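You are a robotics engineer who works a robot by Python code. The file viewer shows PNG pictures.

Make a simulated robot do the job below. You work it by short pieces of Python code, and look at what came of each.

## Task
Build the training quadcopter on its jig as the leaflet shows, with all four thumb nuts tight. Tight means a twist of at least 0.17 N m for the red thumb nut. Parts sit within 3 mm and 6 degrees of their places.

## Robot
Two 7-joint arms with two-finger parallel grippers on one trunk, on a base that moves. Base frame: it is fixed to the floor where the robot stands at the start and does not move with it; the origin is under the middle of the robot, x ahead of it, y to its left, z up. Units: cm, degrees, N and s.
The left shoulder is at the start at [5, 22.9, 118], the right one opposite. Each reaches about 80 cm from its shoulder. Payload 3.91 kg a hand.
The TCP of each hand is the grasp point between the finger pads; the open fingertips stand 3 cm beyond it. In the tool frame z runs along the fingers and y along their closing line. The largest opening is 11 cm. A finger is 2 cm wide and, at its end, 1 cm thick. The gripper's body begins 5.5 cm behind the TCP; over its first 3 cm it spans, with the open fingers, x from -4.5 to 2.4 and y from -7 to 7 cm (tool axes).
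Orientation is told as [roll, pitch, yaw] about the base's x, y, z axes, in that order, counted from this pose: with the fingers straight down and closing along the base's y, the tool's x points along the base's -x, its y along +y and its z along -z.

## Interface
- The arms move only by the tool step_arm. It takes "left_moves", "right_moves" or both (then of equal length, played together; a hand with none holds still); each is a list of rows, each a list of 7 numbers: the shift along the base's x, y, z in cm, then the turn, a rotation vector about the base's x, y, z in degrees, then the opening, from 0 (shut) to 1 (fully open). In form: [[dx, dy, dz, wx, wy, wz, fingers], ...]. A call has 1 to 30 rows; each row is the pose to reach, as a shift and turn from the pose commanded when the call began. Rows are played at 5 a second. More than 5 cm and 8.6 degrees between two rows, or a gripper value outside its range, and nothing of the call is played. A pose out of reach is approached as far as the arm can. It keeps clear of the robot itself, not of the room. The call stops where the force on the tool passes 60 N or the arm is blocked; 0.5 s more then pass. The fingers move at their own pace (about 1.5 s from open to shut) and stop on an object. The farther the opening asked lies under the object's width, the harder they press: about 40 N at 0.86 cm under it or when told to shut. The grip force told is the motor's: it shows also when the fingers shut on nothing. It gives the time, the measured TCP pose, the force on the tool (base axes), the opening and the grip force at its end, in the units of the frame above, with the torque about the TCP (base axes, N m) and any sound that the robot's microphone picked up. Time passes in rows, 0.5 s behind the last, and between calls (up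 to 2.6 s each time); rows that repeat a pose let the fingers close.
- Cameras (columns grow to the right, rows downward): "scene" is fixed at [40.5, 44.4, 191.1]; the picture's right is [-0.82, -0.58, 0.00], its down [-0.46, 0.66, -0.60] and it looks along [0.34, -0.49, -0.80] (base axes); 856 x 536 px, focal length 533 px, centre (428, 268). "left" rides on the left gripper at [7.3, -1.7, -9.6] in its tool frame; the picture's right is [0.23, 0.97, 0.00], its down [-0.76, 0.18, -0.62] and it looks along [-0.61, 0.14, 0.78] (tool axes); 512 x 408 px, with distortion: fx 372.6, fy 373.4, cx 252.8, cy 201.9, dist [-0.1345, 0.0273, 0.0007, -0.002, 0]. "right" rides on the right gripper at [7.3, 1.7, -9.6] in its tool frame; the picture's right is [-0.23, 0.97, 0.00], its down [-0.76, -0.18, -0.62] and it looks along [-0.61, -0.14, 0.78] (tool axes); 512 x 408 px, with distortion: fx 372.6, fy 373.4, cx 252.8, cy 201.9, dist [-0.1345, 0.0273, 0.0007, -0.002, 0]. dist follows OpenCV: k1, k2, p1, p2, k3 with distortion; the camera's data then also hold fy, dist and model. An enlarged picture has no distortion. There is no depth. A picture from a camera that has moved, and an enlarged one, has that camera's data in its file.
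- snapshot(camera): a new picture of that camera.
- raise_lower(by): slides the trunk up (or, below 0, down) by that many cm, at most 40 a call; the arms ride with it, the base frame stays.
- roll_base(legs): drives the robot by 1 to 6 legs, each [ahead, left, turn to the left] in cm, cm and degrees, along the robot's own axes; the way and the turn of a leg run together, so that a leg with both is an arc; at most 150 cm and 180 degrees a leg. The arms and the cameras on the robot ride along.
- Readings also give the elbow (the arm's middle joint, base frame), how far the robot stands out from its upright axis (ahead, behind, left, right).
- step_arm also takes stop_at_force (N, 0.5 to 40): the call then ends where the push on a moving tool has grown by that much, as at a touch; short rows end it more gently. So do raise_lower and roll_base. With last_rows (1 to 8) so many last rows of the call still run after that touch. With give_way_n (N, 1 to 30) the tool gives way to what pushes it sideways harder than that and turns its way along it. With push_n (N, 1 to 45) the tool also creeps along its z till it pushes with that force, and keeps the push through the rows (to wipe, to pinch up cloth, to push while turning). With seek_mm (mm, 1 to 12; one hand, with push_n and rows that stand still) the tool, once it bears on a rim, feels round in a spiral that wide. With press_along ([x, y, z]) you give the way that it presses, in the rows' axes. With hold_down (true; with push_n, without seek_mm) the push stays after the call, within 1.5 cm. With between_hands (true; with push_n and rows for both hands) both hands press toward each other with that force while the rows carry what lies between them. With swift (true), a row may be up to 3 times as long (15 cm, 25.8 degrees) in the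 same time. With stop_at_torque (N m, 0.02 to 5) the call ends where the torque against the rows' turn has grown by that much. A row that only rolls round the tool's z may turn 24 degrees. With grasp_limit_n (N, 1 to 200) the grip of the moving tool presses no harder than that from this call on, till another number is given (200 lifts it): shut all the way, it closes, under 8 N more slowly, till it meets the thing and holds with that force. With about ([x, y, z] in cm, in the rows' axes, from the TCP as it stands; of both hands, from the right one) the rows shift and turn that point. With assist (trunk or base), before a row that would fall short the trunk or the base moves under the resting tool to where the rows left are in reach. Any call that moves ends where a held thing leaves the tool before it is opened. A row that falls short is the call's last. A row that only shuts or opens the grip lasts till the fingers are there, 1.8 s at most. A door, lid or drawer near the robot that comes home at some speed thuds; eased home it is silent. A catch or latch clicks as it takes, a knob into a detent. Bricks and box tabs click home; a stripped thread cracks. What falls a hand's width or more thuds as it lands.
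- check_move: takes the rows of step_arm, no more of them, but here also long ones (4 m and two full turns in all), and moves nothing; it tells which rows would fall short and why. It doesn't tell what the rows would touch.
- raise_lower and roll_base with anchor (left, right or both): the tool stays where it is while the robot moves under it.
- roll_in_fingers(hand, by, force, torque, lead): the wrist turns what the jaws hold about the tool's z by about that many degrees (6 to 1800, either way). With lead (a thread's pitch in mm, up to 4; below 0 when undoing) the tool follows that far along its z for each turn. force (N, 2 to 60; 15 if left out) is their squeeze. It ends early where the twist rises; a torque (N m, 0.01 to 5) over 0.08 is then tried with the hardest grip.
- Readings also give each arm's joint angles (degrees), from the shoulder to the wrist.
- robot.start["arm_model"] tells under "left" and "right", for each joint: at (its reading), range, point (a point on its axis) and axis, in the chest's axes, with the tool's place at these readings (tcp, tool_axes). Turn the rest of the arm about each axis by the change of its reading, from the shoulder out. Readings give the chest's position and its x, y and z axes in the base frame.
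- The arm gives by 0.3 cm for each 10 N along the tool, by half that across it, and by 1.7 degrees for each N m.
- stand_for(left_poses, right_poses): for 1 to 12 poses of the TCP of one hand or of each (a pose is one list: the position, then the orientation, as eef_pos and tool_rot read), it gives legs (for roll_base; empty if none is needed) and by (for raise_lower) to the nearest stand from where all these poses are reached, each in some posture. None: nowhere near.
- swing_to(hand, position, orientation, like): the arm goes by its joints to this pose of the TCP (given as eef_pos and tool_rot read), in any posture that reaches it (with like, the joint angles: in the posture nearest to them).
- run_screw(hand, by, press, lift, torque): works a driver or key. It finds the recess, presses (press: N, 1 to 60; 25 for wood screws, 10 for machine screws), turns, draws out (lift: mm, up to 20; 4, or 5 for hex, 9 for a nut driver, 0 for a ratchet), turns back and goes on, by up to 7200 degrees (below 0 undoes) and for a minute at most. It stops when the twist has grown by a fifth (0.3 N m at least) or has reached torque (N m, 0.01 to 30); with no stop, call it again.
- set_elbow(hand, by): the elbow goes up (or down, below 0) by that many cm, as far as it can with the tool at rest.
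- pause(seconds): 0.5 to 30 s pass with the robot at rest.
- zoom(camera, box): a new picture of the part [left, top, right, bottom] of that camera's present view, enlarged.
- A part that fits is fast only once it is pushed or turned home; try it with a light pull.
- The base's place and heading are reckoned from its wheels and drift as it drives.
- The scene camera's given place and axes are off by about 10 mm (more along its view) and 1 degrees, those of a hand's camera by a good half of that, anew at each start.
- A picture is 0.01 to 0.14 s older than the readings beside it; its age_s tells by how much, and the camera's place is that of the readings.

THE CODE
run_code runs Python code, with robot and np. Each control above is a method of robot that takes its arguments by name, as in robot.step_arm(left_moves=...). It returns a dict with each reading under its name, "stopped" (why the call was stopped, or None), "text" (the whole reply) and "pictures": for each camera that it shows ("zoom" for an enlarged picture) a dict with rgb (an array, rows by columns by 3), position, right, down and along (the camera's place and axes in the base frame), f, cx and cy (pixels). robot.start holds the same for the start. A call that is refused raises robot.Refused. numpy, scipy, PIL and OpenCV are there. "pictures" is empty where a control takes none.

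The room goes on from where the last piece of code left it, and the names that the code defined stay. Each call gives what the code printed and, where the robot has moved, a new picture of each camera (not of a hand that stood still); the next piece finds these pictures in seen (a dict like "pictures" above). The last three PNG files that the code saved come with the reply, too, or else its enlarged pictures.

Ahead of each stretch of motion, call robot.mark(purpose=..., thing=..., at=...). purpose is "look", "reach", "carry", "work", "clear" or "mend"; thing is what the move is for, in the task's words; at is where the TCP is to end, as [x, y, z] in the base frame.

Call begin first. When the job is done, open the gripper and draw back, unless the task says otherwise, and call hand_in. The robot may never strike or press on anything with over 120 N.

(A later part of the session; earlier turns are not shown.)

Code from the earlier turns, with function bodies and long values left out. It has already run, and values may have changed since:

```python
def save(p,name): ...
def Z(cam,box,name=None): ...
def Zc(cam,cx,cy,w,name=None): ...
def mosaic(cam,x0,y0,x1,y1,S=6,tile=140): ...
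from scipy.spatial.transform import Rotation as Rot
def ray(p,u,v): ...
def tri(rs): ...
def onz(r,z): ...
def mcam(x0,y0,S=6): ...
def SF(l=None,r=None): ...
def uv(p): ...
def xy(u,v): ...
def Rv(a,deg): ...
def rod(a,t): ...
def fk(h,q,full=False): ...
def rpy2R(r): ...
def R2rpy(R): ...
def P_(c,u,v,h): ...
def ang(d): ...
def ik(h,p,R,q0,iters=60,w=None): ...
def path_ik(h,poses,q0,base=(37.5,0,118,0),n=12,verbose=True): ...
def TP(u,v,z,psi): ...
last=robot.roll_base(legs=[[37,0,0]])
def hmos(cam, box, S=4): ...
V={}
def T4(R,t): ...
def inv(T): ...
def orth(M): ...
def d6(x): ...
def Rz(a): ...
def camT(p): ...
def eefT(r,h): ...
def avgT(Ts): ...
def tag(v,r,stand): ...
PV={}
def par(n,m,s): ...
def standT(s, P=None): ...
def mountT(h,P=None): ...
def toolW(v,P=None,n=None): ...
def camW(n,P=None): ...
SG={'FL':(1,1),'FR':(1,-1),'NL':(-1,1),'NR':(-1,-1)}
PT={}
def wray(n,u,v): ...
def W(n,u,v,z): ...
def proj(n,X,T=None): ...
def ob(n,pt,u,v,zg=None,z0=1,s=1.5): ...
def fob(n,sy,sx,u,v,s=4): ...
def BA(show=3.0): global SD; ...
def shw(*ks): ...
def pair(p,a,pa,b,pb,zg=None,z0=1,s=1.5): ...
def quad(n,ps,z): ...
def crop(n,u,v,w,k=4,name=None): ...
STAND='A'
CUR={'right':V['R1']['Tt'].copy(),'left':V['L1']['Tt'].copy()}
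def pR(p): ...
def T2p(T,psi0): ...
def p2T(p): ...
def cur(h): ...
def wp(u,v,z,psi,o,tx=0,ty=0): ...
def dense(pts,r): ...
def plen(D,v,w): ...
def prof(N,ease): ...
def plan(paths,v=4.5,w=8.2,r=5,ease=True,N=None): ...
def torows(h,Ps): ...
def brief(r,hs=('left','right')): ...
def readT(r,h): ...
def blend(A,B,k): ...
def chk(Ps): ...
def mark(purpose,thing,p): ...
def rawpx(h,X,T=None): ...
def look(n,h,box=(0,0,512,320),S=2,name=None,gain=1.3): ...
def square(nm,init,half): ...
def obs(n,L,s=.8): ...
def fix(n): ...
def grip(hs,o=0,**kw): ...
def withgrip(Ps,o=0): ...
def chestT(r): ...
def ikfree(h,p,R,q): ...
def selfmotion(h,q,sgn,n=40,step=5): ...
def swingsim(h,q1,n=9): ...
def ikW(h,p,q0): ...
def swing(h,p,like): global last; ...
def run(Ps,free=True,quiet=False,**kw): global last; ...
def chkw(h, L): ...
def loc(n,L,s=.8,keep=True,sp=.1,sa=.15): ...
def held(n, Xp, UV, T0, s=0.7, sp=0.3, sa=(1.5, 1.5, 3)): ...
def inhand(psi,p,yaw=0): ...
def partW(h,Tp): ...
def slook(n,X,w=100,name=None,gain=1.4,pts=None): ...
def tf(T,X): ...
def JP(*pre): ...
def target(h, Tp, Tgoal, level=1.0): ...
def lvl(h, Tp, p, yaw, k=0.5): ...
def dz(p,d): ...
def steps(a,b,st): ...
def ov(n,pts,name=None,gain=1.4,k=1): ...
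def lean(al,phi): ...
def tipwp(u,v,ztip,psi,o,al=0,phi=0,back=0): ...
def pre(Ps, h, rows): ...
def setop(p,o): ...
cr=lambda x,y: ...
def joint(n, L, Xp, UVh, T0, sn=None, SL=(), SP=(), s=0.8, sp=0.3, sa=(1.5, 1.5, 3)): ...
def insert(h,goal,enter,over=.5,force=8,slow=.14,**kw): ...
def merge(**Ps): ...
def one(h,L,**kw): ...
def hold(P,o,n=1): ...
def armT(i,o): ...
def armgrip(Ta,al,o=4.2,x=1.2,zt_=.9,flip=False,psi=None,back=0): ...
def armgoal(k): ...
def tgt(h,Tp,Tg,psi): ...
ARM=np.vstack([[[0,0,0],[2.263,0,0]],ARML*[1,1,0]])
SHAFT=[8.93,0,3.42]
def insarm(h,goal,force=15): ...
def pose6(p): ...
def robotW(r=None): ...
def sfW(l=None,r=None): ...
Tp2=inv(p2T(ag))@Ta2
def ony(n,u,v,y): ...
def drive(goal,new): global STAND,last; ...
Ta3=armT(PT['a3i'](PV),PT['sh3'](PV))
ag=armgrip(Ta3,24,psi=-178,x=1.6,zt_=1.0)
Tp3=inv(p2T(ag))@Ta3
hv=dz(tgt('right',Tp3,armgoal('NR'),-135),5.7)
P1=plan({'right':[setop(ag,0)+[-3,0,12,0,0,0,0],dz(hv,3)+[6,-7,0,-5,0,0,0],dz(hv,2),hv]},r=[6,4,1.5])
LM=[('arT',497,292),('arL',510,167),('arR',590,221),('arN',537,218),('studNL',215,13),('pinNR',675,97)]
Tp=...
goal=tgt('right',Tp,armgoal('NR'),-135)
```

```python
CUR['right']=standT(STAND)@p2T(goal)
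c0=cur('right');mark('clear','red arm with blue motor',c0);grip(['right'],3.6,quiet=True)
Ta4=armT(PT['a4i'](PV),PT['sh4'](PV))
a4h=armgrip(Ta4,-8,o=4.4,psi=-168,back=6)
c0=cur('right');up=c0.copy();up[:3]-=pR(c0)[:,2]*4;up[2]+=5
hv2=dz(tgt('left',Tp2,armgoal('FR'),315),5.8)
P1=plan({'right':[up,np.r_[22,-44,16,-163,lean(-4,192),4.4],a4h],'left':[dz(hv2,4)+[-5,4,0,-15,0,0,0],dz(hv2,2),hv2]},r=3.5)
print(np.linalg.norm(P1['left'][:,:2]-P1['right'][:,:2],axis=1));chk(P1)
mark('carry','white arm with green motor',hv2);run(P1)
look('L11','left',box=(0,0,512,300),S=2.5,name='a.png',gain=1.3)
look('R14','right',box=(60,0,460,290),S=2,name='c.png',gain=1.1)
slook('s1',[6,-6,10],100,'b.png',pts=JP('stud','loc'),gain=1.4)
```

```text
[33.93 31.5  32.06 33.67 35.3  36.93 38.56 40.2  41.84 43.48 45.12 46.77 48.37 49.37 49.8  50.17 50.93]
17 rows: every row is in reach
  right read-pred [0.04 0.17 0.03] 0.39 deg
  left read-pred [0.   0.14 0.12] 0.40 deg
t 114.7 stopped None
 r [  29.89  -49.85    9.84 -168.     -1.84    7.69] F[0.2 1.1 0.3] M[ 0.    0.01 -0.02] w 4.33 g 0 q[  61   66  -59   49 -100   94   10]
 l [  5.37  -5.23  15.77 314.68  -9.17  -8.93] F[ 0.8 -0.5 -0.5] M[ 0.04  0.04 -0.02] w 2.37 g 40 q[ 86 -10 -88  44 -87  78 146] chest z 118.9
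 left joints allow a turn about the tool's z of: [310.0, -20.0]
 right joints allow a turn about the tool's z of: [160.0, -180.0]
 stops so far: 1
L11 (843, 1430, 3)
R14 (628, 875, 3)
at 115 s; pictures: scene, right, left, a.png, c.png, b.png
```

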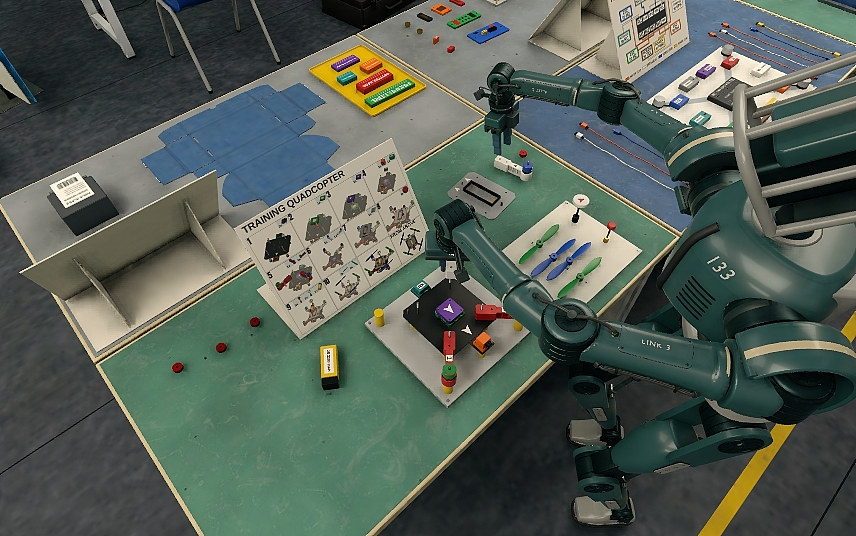

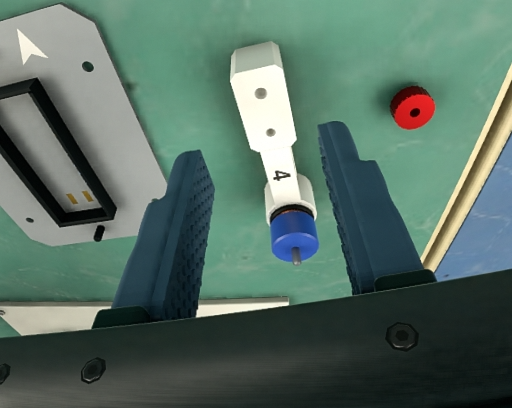

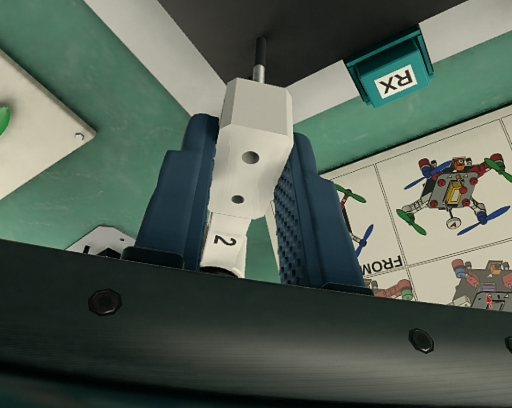

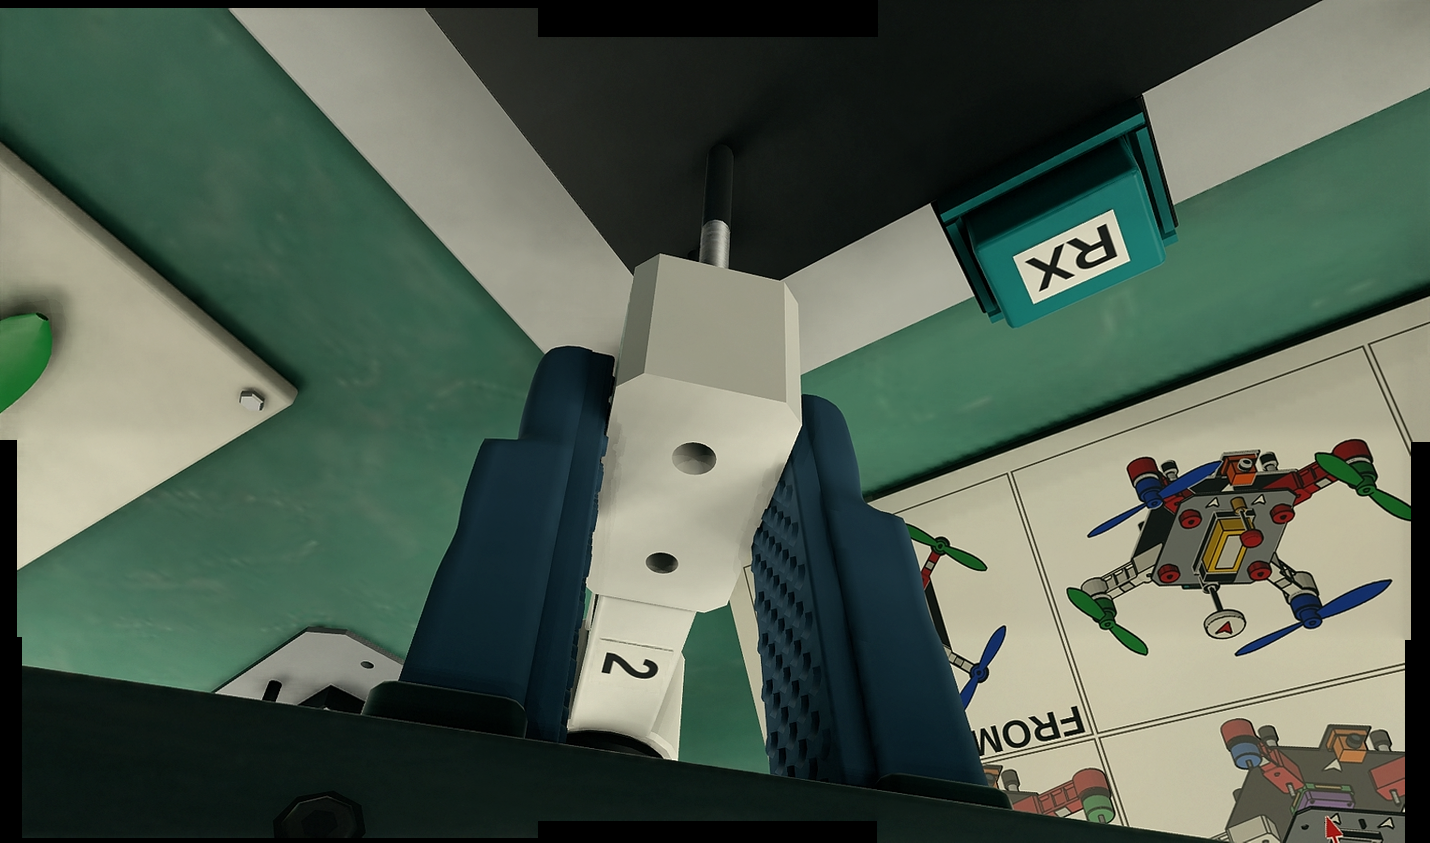

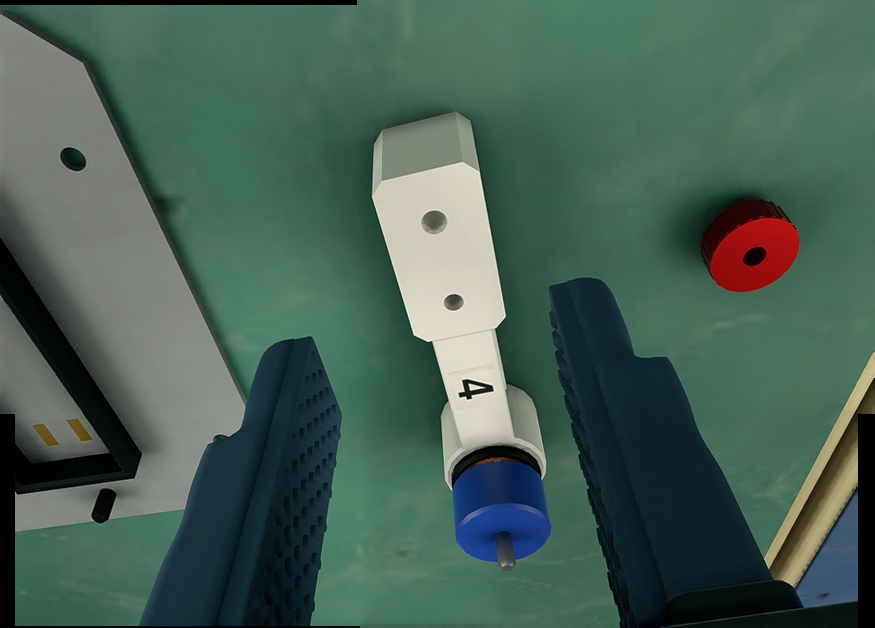

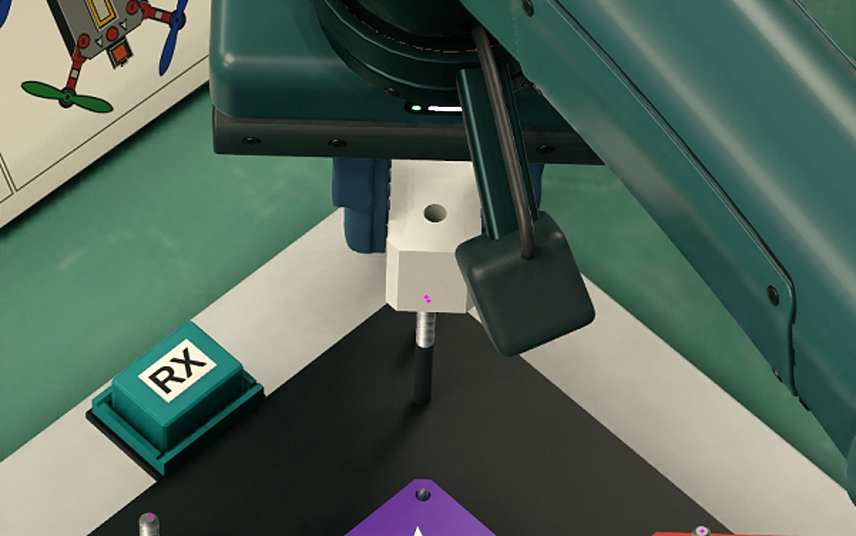

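```python
V['sD']=V['s1']
for i,(a_,b_) in enumerate([((1131,261),(138,377)),((1033,304),(187,338)),((1013,256),(216,364)),((1114,209),(168,403))]): pair('rxp%d'%i,'sD',b_,'L11',a_,'rxp',7.66,s=.8)
obs('L11',[('bbFL',252,400),('th1',367,664)]);obs('L11',[('studbFR',721,154)],s=2)
obs('R14',[('a4i',434,222),('a4o',453,302),('sh4',507,567),('nut4',755,256),('th3',73,159)])
BA();shw('dstC','dvL11','dvR14','zrxp','mount_left');fix('R14')
BLK=np.array([[-1.26,-.9,0],[-1.26,.9,0],[-1.26,-.9,-2.58],[-1.26,.9,-2.58]])
LM=[('bbFL',252,400),('th1',367,664),('rxp0',1131,261),('rxp1',1033,304),('rxp2',1013,256),('rxp3',1114,209),('studbFR',721,154)]
Tp=joint('L11',LM,np.vstack([ARM[:2],BLK]),[(694,458),(662,563),(644,372),(786,402),(659,254),(784,281)],Tp2,'s1',[('studFL',149,518),('studNR',702,531),('pinFR',423,493),('rxp0',138,377),('rxp2',216,364)],[(ARM[0],435,213),(BLK[1],400,250),(BLK[3],398,311)],sp=.1,sa=(.7,1.5,.7))
```

```text
rms 0.5417443267108654 fing 2.6793421636605497
  bad ('R8', 'puFL', 591, 66, 0.8) [-2.53 -1.48]
  bad ('R8', 'puFR', 746, 720, 0.8) [-0.91  2.95]
dstC [-0.188, -0.321, -0.503] +- [0.097, 0.095, 0.113]
dvL11 [0.086, -0.082, 0.031, 0.064, 0.023, -0.013] +- [0.048, 0.048, 0.055, 0.09, 0.081, 0.076]
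dvR14 [-0.004, 0.007, 0.054, 0.012, 0.05, -0.007] +- [0.043, 0.039, 0.037, 0.092, 0.095, 0.081]
zrxp [7.517] +- [0.09]
mount_left [0.188, 0.255, 0.35, 0.566, 0.036, 0.396] +- [0.025, 0.037, 0.045, 0.073, 0.071, 0.058]
fix right [  29.79  -49.85    9.77 -168.04   -1.74    7.69    4.4 ]
dv [ 0.07 -0.07  0.02  0.14  0.11 -0.07] held [ 0.2   0.   -0.06 -0.01  0.16 -0.01] off [-0.37  1.24]
  res [[0.1, -0.4], [-0.2, 0.2], [-0.2, -0.7], [-0.1, -0.0], [0.4, 0.4], [-0.1, -0.3], [-0.1, 0.2]]
  res [[-0.1, 0.8], [0.1, 0.0], [-0.2, 0.3], [0.2, -0.4], [0.2, -0.7], [-0.2, 0.3]]
  res [[0.4, -1.4], [-0.6, 0.9], [0.6, -2.9], [-0.8, 0.4], [0.3, 1.9]]
  res [[0.5, 0.1], [-0.1, 0.9], [-0.2, -0.3]]
fix left [  5.18  -5.29  15.64 314.88  -9.19  -8.85   0.  ]
part at [ 4.94 -5.06 14.34] rpy [ -0.22   0.4  -45.16]
at 115 s; pictures: none, as the robot has not moved
```

```python
goal=tgt('left',Tp,armgoal('FR'),315)
mark('carry','white arm with green motor',goal)
insarm('left',goal)
slook('s1',[7,-7,7],100,'a.png',pts=tf(armgoal('FR'),np.vstack([ARM[:2],BLK,SHAFT])),gain=1.4)
```

```text
26 goal [  5.23  -5.23   9.91 315.01  -9.29  -9.31   0.  ]
  left read-pred [ 0.13 -0.11  0.76] 0.14 deg
t 120.1 stopped None
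 l [  5.36  -5.35   9.87 315.14  -9.31  -9.36] F[-0.6  0.9 12.8] M[ 0.11  0.22 -0.02] w 2.37 g 40 q[ 80 -12 -91  39 -89  73 143] chest z 119.0
 left joints allow a turn about the tool's z of: [310.0, -30.0]
 stops so far: 1
at 120 s; pictures: scene, left, a.png
```

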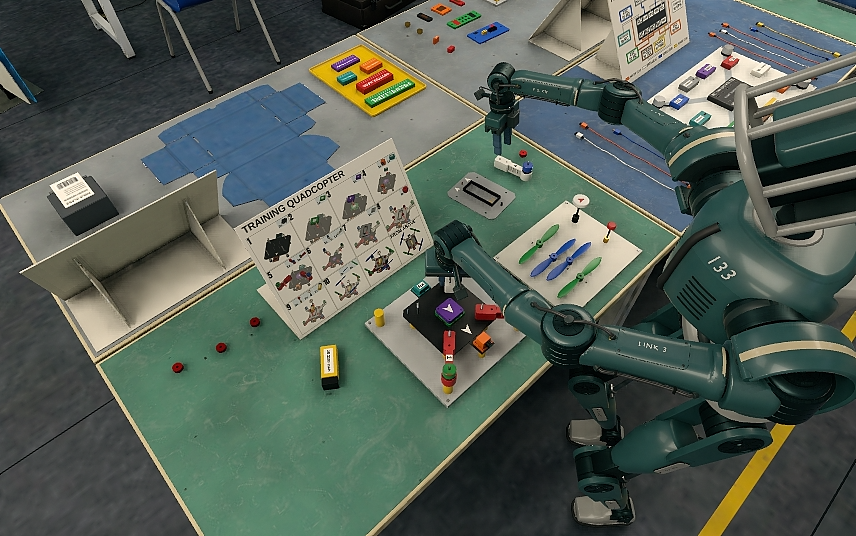

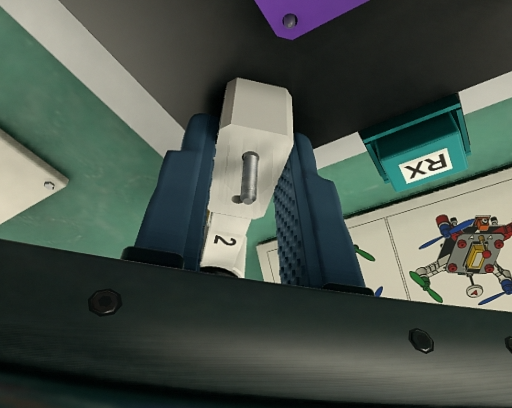

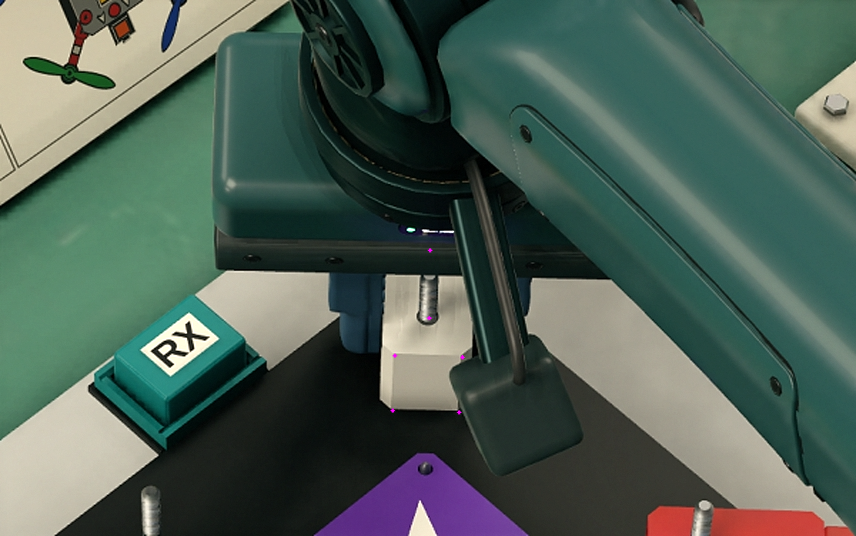

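```python
CUR['left']=standT(STAND)@p2T(dz(goal,-.8))
Ta4=armT(PT['a4i'](PV),PT['sh4'](PV));ag=armgrip(Ta4,-8,psi=-168);Tp4=inv(p2T(ag))@Ta4
mark('clear','white arm with green motor',goal)
run({'left':np.array([setop(dz(goal,-.1),0),setop(dz(goal,-.1),3.6)])},free=False,quiet=True)
CUR['left']=standT(STAND)@p2T(goal)
c0=cur('left');up=c0.copy();up[:3]-=pR(c0)[:,2]*4;up[2]+=6
P1=merge(left=one('left',[up,wp(-32,16,21,235,4.2)],r=4),right=hold(one('right',[ag],v=1.8),0,6))
chk(P1);mark('reach','white arm with blue motor',ag);run(P1)
hv=dz(tgt('right',Tp4,armgoal('FL'),45),5.8);print(hv)
P1=plan({'right':[setop(ag,0)+[-2,2,13,15,0,0,0],np.r_[10,-24,20,-90,0,0,0],dz(hv,4)+[-1,-3,0,-15,0,0,0],dz(hv,2),hv]},r=[6,8,3,1.5]);print(len(P1['right']));chk(P1)
```

```text
14 rows: every row is in reach
  left read-pred [ 0.03 -0.19  0.  ] 0.38 deg
  right read-pred [ 0.34  0.01 -0.01] 0.46 deg
t 124.2 stopped None
 l [-31.97  15.81  21.   235.24  -0.17  -0.25] F[0.4 0.1 0.1] M[-0.02 -0.03 -0.04] w 4.15 g 0 q[ 92  65 -87 114 -87  94  62]
 r [  29.36  -50.17    3.86 -168.53   -2.02    7.96] F[ 0.  -0.2  0. ] M[ 0.02  0.03 -0.01] w 2.34 g 40 q[ 55  63 -59  44 -99  86   8] chest z 119.0
 left joints allow a turn about the tool's z of: [230.0, -110.0]
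 right joints allow a turn about the tool's z of: [160.0, -180.0]
 stops so far: 1
[ 5.55  5.55 15.7  45.    5.66 -5.66  0.  ]
29
29 rows: right hand would fall short: row 24, 25, 26, 27, 28, 29 (row 24: joint 6, 7 at its end (1 is at the shoulder); short by 0.3 cm and 66.0 degrees; another posture of the arm reaches the last pose; with assist the robot looks for a place from which the rows are in reach)
at 124 s; pictures: scene, right, left
```

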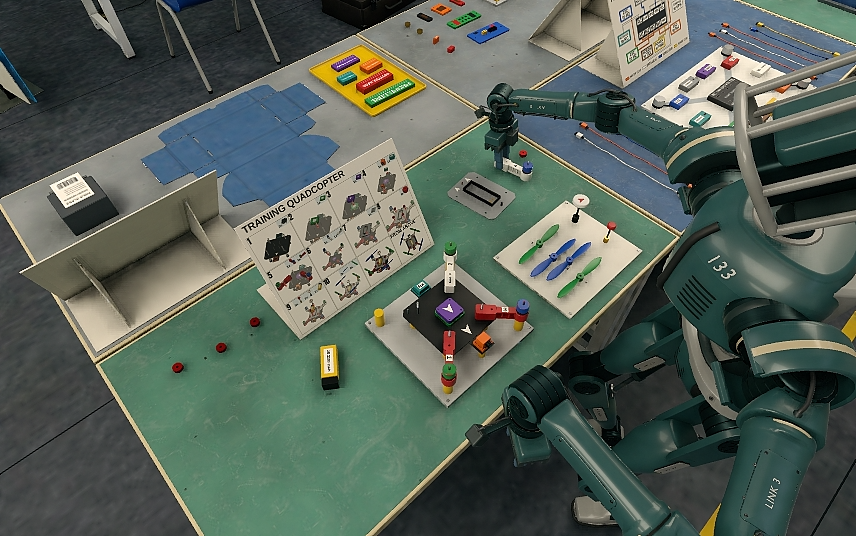

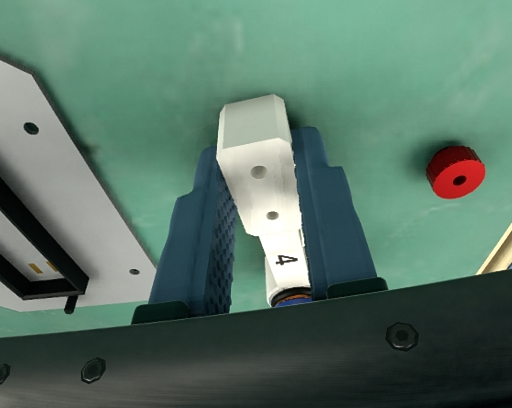

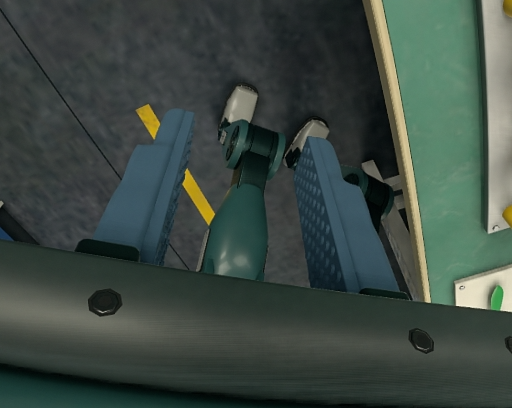

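```python
def torows(h,Ps):
    Rb=standT(STAND)[:3,:3];c=cur(h);Rc=pR(c);rows=[]
    for p in Ps:
        rv=Rot.from_matrix(pR(p)@Rc.T).as_rotvec(degrees=True);n=np.linalg.norm(rv)
        if n>1e-6:
            alt=rv*(1-360/n)
            if abs(alt[2]-(p[3]-c[3]))<abs(rv[2]-(p[3]-c[3])): rv=alt
        rows.append([float(x) for x in np.r_[Rb@(p[:3]-c[:3]),Rb@rv,np.clip(p[6]/11,0,1)]])
    return rows
q=chk(P1)
if 'every row' in q['text']:
    mark('carry','white arm with blue motor',hv);run(P1)
    look('R15','right',box=(0,0,512,300),S=2.5,name='a.png',gain=1.3)
    slook('s1',[6,6,10],110,'b.png',pts=JP('stud','loc'),gain=1.4)
```

```text
29 rows: every row is in reach
  right read-pred [ 0.12 -0.16  0.05] 0.27 deg
t 130.5 stopped None
 r [ 5.67  5.4  15.75 44.75  5.7  -5.61] F[0.5 0.1 0.1] M[-0.01  0.05 -0.02] w 2.34 g 40 q[  83    4  -79   47 -107   86 -141] chest z 119.0
 right joints allow a turn about the tool's z of: [320.0, -30.0]
 stops so far: 1
R15 (843, 1430, 3)
at 130 s; pictures: scene, right, a.png, b.png
```

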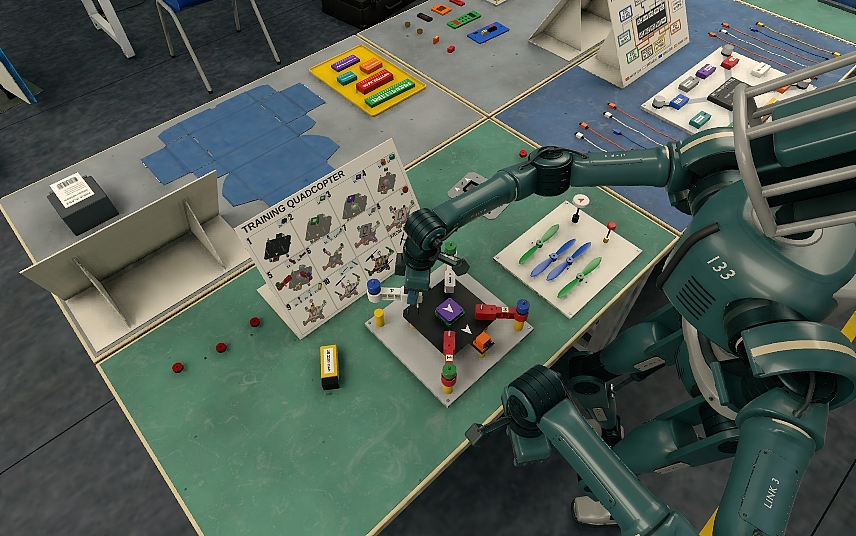

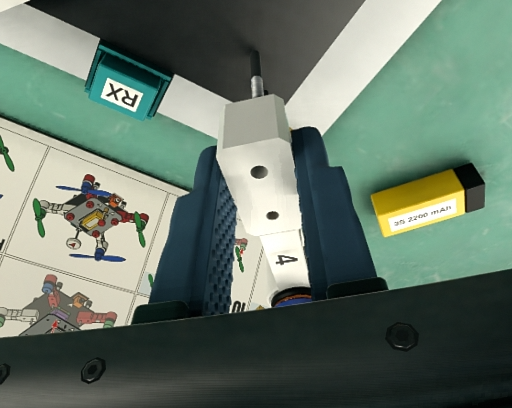

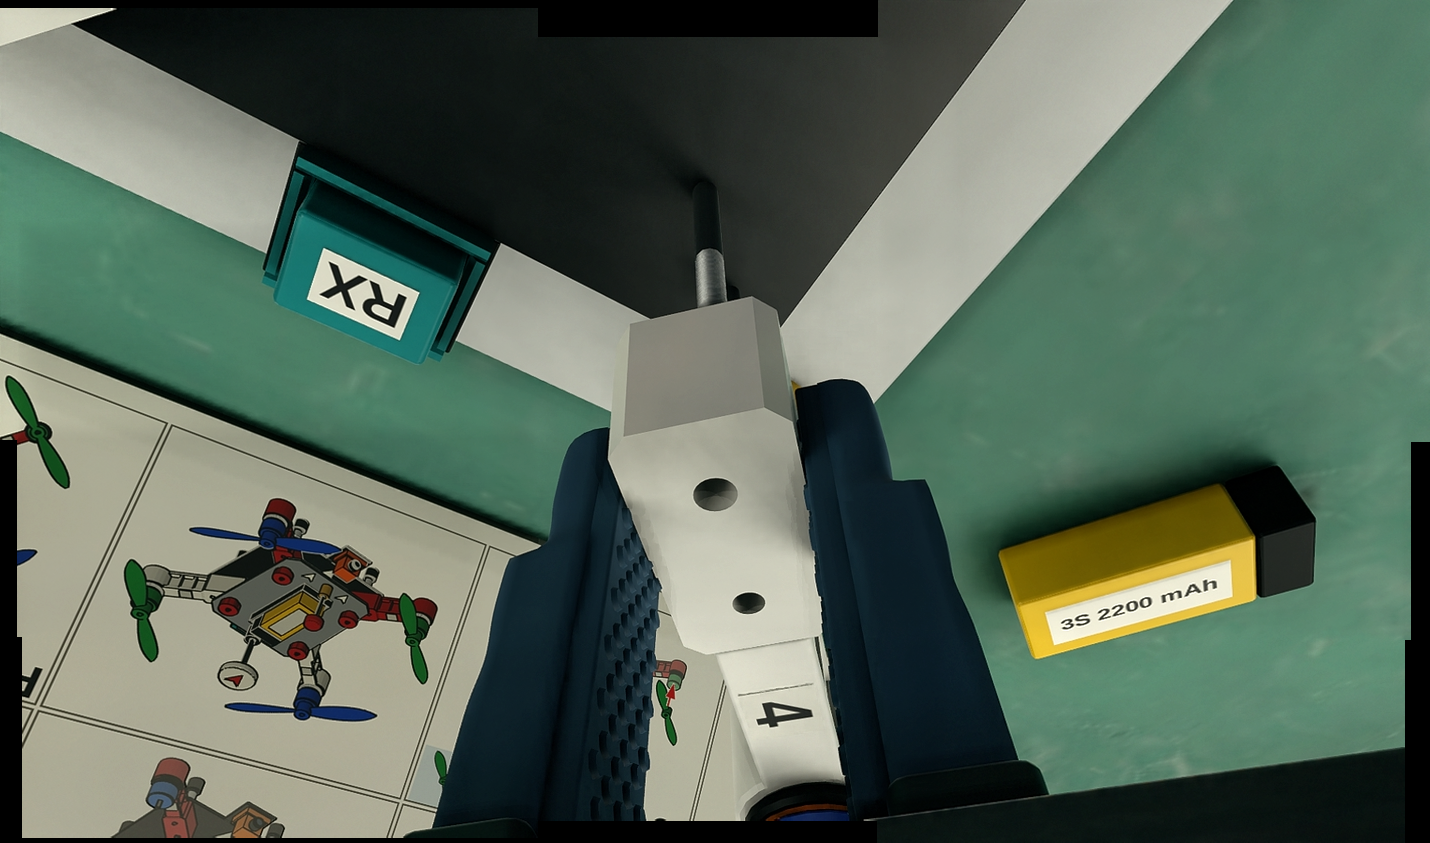

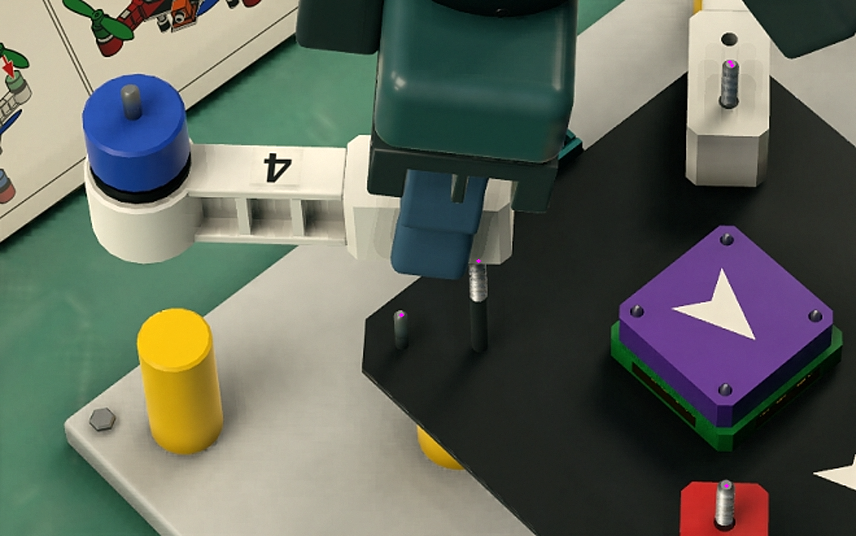

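```python
LM=[('rxp0',402,340),('rxp1',307,299),('rxp2',324,248),('rxp3',420,292),('bl0',1045,611),('bl1',1231,559),('bl2',1232,597),('bl3',1053,645)]
obs('R15',LM);obs('R15',[('studbFL',705,190)],s=2);BA();shw('dstC','dvR15','zrxp')
Tp=joint('R15',LM+[('studbFL',705,190)],np.vstack([ARM[:2],BLK]),[(715,495),(749,603),(624,436),(764,407),(630,324),(752,296)],Tp4,'s1',[('locFL',400,314),('studNL',725,485),('studFR',730,64),('postFL',175,338)],[(SHAFT,130,89),([-.93,1.2,-2.58],498,264)],sp=.1,sa=(.7,1.5,.7))
```

```text
rms 0.5472800929572923 fing 2.7859389823408898
  bad ('R8', 'puFL', 591, 66, 0.8) [-2.54 -1.5 ]
  bad ('R8', 'puFR', 746, 720, 0.8) [-0.9   2.92]
dstC [-0.176, -0.3, -0.492] +- [0.091, 0.092, 0.11]
dvR15 [0.053, -0.023, 0.012, -0.009, -0.035, 0.048] +- [0.045, 0.045, 0.043, 0.09, 0.085, 0.069]
zrxp [7.591] +- [0.069]
dv [ 0.05 -0.05  0.04 -0.09 -0.07  0.02] held [ 0.28 -0.01  0.08  0.19  0.12 -0.25] off [-0.58 -0.89]
  res [[-0.5, -0.1], [-0.1, -0.3], [0.2, -0.3], [0.8, 0.0], [0.3, 0.5], [-0.5, 0.4], [-0.1, -0.8], [0.7, -0.3], [-0.5, 0.6]]
  res [[0.4, -0.0], [-0.5, 0.8], [-0.9, -0.5], [0.5, -0.3], [-0.1, -0.3], [0.3, 0.4]]
  res [[0.5, -0.2], [0.6, -0.6], [1.0, 0.1], [-1.7, 0.5]]
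  res [[-0.2, 0.6], [-0.0, -0.2]]
fix right [ 5.66  5.43 15.67 44.82  5.82 -5.58  0.  ]
part at [ 5.31  5.07 14.45] rpy [ 0.39  0.06 44.59]
at 130 s; pictures: none, as the robot has not moved
```

```python
goal=tgt('right',Tp,armgoal('FL'),45)
mark('carry','white arm with blue motor',goal)
insarm('right',goal,force=12)
slook('s1',[7,7,7],100,'a.png',pts=tf(armgoal('FL'),np.vstack([ARM[:2],BLK,SHAFT])),gain=1.4)
```

```text
27 goal [ 5.34  5.36  9.83 45.26  5.63 -5.85  0.  ]
  right read-pred [0.08 0.05 0.79] 0.31 deg
t 136.5 stopped stopped in row 27 (right hand): the force on the tool changed by as much as was asked; the commanded pose now lies on the row's line, as far along as the tool got
 r [ 5.42  5.41  9.82 45.34  5.9  -5.98] F[ 0.7 -1.2  3. ] M[0.   0.05 0.01] w 2.34 g 40 q[  78    3  -82   45 -109   80 -141] chest z 119.0
 right joints allow a turn about the tool's z of: [320.0, -30.0]
 stops so far: 1
 stopped in row 27 (right hand): the force on the tool changed by as much as was asked; the commanded pose now lies on the row's line, as far along as the tool got
at 136 s; pictures: scene, right, a.png
```

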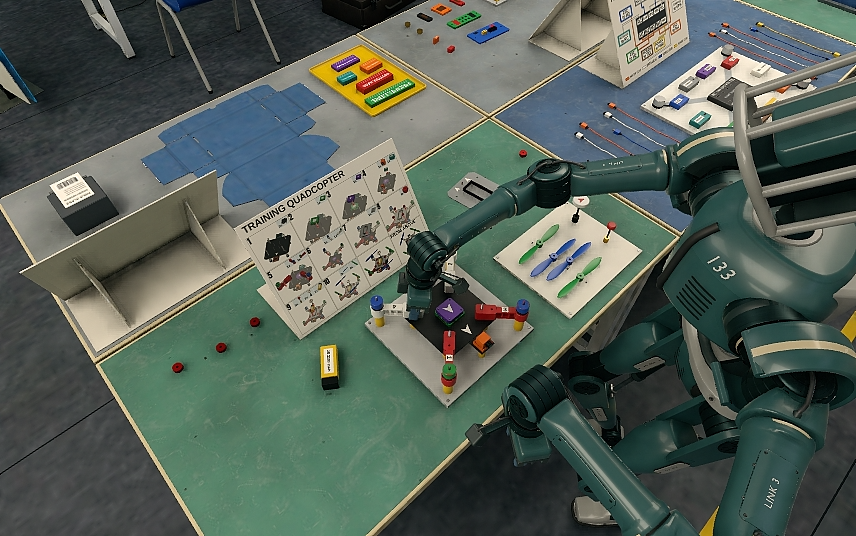

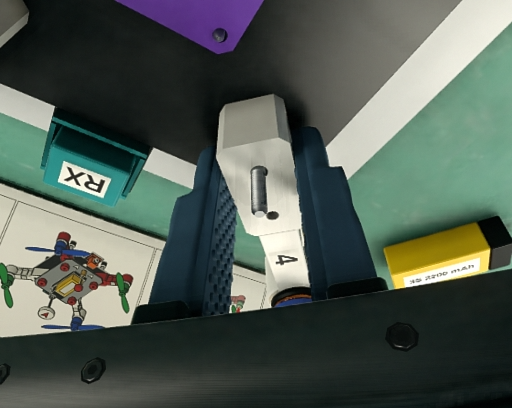

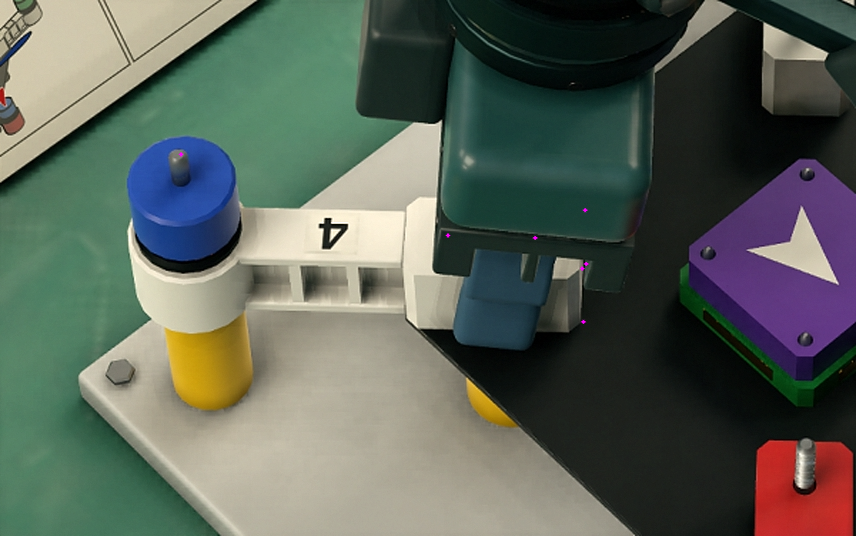

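```python
th=np.array([PT['th%d'%i](PV) for i in(1,2,3,4)]);TOPc=th.mean(0);TOPa=ang(th[0]+th[3]-th[1]-th[2]);Tt_=T4(Rz(TOPa),TOPc);print(TOPc,TOPa,tf(inv(Tt_),th))
for a_,b_ in[((347,440),(33,289)),((523,533),(244,531)),((574,484),(338,499)),((343,401),(42,209)),((581,525),(320,551))]:
    X,e=tri([wray('sB',*a_),wray('R10',*b_)]);print(tf(inv(Tt_),X),e)
print('base',tf(inv(Tt_),[W('sB',347,455,TOPc[2]),W('sB',522,550,TOPc[2]),W('sB',574,500,TOPc[2]),W('R10',155,227,TOPc[2]),W('R10',348,486,TOPc[2])]))
CUR['right']=standT(STAND)@p2T(goal)
c0=cur('right');mark('clear','white arm with blue motor',c0);grip(['right'],3.6,quiet=True)
th_=wp(TOPc[0],TOPc[1],TOPc[2]+3.15+5,TOPa+180,6.2)
mark('reach','top plate',th_)
P1=plan({'right':[dz(cur('right'),9.5),wp(18,-29,18,TOPa+185,6.2),dz(th_,3),th_]},r=[3,5,2]);q=chk(P1)
```

```text
[ 24.88 -37.16   0.3 ] -171.7 [[ 5.01 -5.    0.  ]
 [-5.   -5.01  0.  ]
 [-5.01  5.    0.  ]
 [ 5.    5.    0.  ]]
[-5.02 -2.14  1.04] [0. 0.]
[ 4.96 -2.03  1.11] [0.01 0.01]
[5.02 2.07 1.09] [0. 0.]
[-6.78 -0.05  0.95] [0.01 0.01]
[6.77 0.05 1.12] [0.01 0.01]
base [[-5.02 -2.06 -0.  ]
 [ 5.02 -2.01 -0.  ]
 [ 5.09  2.18 -0.  ]
 [-5.05  2.06  0.  ]
 [ 5.17  2.    0.  ]]
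15 rows: every row is in reach
at 137 s; pictures: scene, right
```

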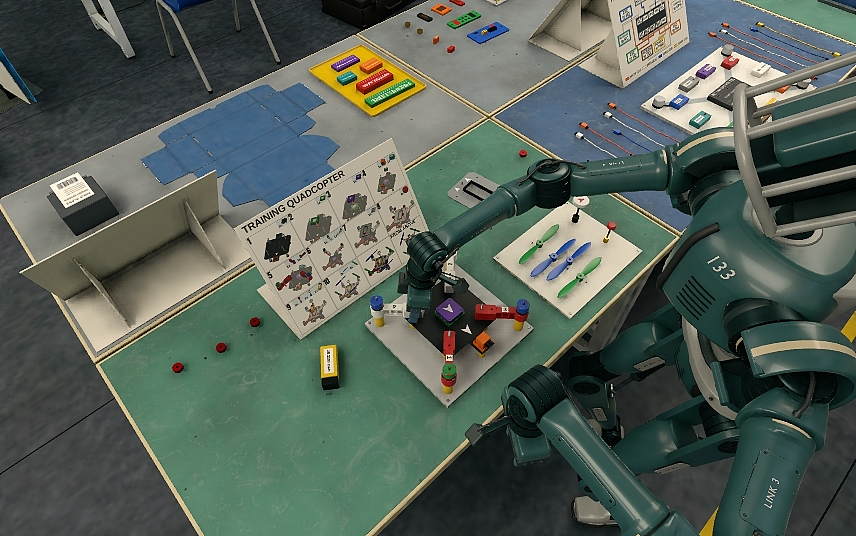

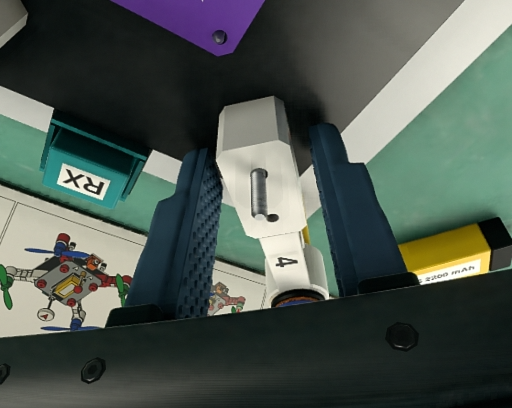

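```python
run(P1)
look('R16','right',box=(0,0,512,300),S=2.5,name='a.png',gain=1.3)
```

```text
right read-pred [ 0.08  0.06 -0.16] 0.29 deg
t 140.7 stopped None
 r [ 24.95 -37.1    8.29   8.35  -0.23   0.17] F[-0.2  0.6 -0.9] M[-0.02  0.    0.03] w 6.16 g 0 q[  67   66  -75   74  -97   82 -139] chest z 119.0
 right joints allow a turn about the tool's z of: [310.0, -30.0]
 stops so far: 1
R16 (843, 1430, 3)
at 141 s; pictures: scene, right, a.png
```

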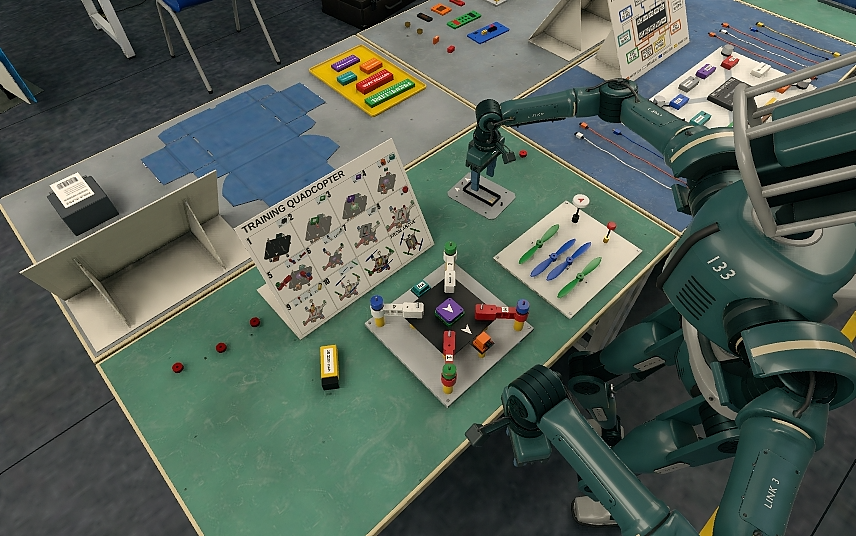

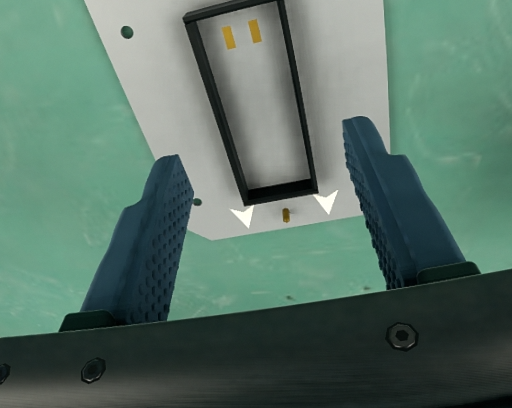

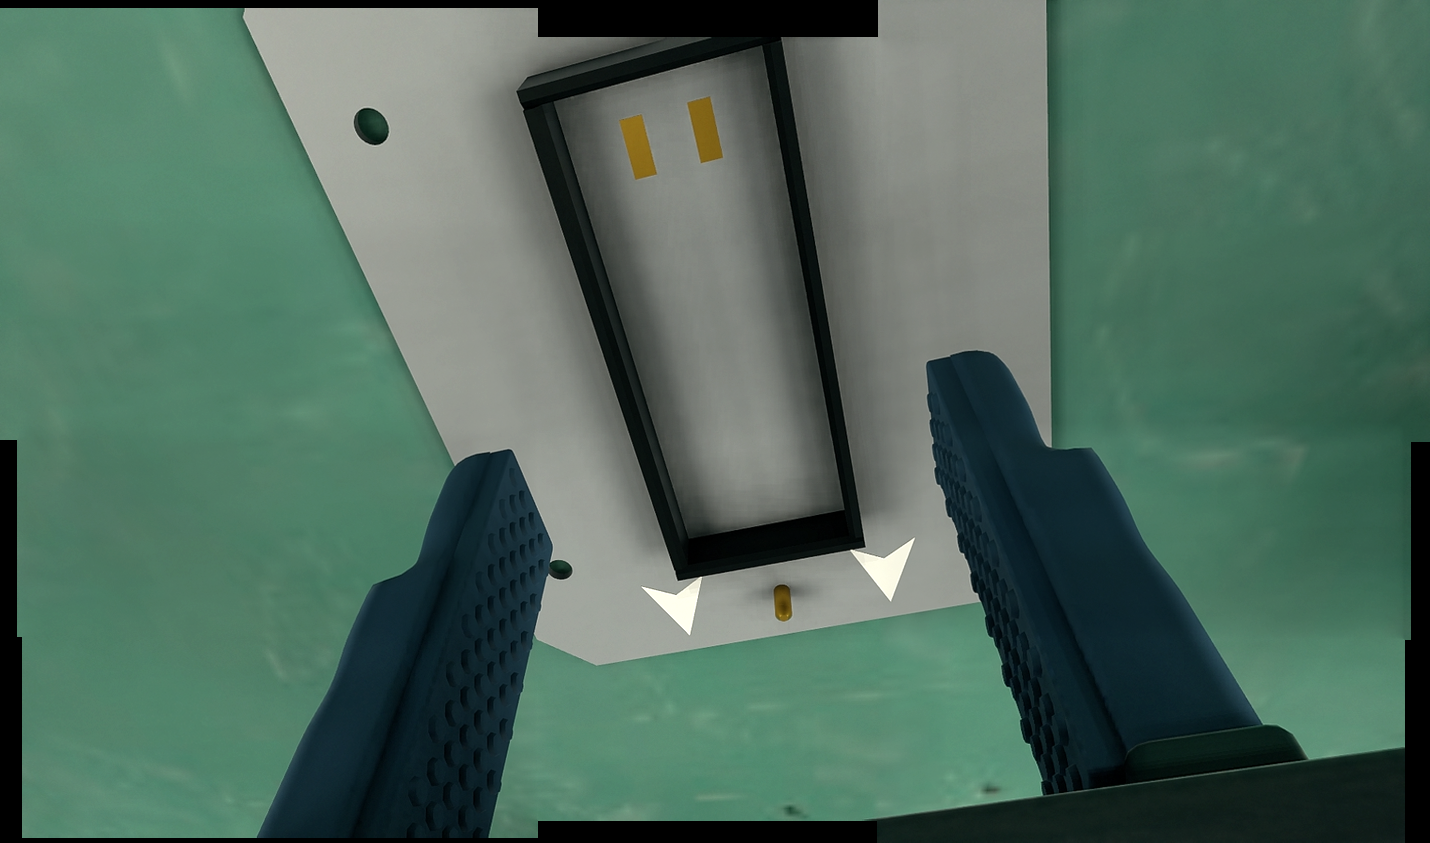

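```python
obs('R16',[('th4',371,126),('th3',560,569),('ta2',690,635),('ta1',891,602)]);obs('R16',[('spR0',793,810),('spR1',991,790)],s=2.5)
BA();shw('dstC','dvR16','ztop','mount_right');fix('R16')
th=np.array([PT['th%d'%i](PV) for i in(1,2,3,4)]);TOPc=th.mean(0);TOPa=ang(th[0]+th[3]-th[1]-th[2]);Tt_=T4(Rz(TOPa),TOPc)
TM=tf(inv(Tt_),[W('R16',*p,TOPc[2]) for p in[(619,120),(641,114),(657,175),(636,180),(687,102),(710,96),(723,157),(701,163),(690,635),(891,602),(641,586),(915,537),(676,595),(884,558),(371,126),(560,569),(598,665),(243,17)]]);print(TM)
tg=wp(TOPc[0],TOPc[1],TOPc[2]+3.2,TOPa+180,5.8);TpT=inv(p2T(tg))@Tt_
mark('reach','top plate',tg)
run({'right':hold(one('right',[tg],v=1.6),0)})
TOPG=T4(np.eye(3),[0,0,6.04+2.58+.3]);hv=dz(tgt('right',TpT,TOPG,-180),3.2);print(hv)
P1=plan({'right':[setop(tg,0)+[-1,1,15,-25,0,0,0],wp(10,-22,19,-90,0),dz(hv,3.5)+[0,-2,0,8,0,0,0],hv]},r=[6,8,2.5]);q=chk(P1)
```

```text
rms 0.5532383759992175 fing 2.8614967000373888
  bad ('R8', 'puFL', 591, 66, 0.8) [-2.52 -1.48]
  bad ('R8', 'puFR', 746, 720, 0.8) [-0.91  2.93]
dstC [-0.154, -0.321, -0.502] +- [0.09, 0.091, 0.109]
dvR16 [0.07, 0.055, 0.037, 0.005, 0.051, -0.076] +- [0.042, 0.039, 0.039, 0.096, 0.093, 0.083]
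ztop [0.293] +- [0.031]
mount_right [-0.177, -0.334, 0.247, 0.083, -0.916, 0.028] +- [0.019, 0.033, 0.044, 0.055, 0.053, 0.046]
fix right [ 24.82 -37.04   8.3    8.39  -0.18   0.17   6.2 ]
[[ 4.1   0.81 -0.  ]
 [ 4.1   0.41 -0.  ]
 [ 3.08  0.41 -0.  ]
 [ 3.09  0.79 -0.  ]
 [ 4.1  -0.39 -0.  ]
 [ 4.1  -0.79 -0.  ]
 [ 3.1  -0.79 -0.  ]
 [ 3.1  -0.39 -0.  ]
 [-7.71  2.49 -0.  ]
 [-7.74 -2.5  -0.  ]
 [-5.91  3.26 -0.  ]
 [-5.92 -3.25 -0.  ]
 [-6.37  2.51 -0.  ]
 [-6.36 -2.49 -0.  ]
 [ 5.    4.99 -0.  ]
 [-4.98  4.98 -0.  ]
 [-8.2   5.06 -0.  ]
 [ 6.99  6.29 -0.  ]]
  right read-pred [-0.03 -0.06 -0.  ] 0.15 deg
t 143.0 stopped None
 r [ 24.85 -37.21   3.49   8.35   0.11  -0.08] F[-0.  -1.3  0.9] M[-0.03 -0.07  0.01] w 4.10 g 39 q[  62   64  -76   71  -98   75 -140] chest z 119.0
 right joints allow a turn about the tool's z of: [310.0, -30.0]
 stops so far: 1
[   0.      0.     15.32 -180.      0.      0.      0.  ]
25 rows: every row is in reach
at 143 s; pictures: scene, right
```

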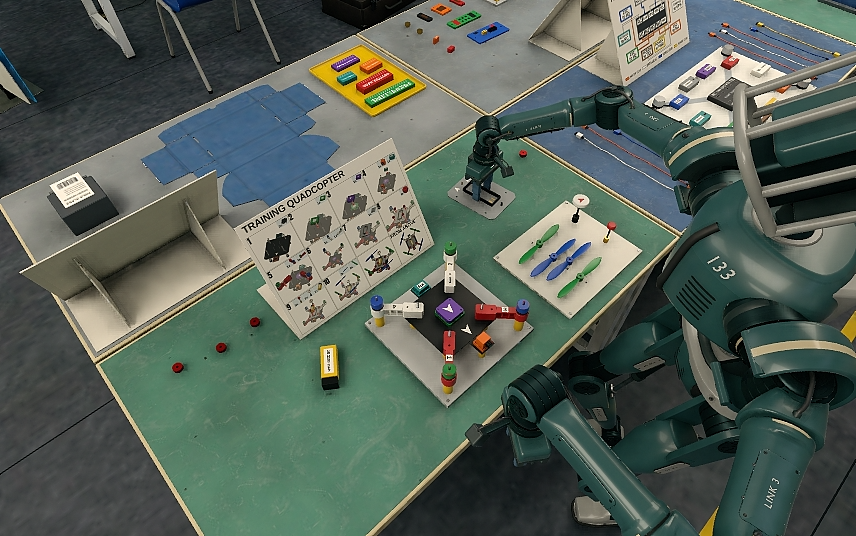

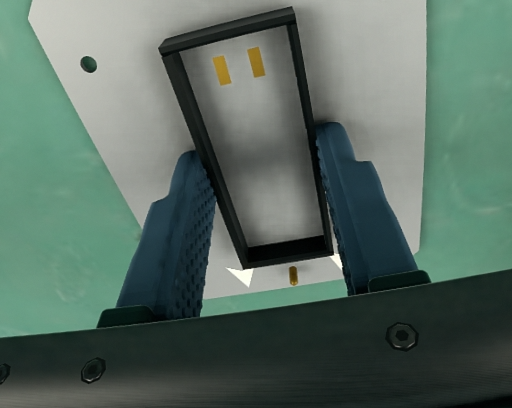

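```python
mark('carry','top plate',hv);run(P1)
look('R17','right',box=(0,0,512,310),S=2.5,name='a.png',gain=1.2)
slook('s1',[0,0,11],143,'b.png',pts=list(tf(inv(standT(STAND))@CUR['right']@TpT,[[5*a,5*b,0] for a,b in SG.values()])),gain=1.4)
```

```text
right read-pred [0.16 0.03 0.21] 0.21 deg
t 148.5 stopped None
 r [   0.16    0.03   15.53 -179.95    0.     -0.2 ] F[-0.6  0.4 -0.8] M[-0.01  0.03  0.  ] w 4.10 g 40 q[  76   12  -72   68 -108   98   95] chest z 119.1
 right joints allow a turn about the tool's z of: [80.0, -260.0]
 stops so far: 1
R17 (871, 1430, 3)
at 148 s; pictures: scene, right, a.png, b.png
```

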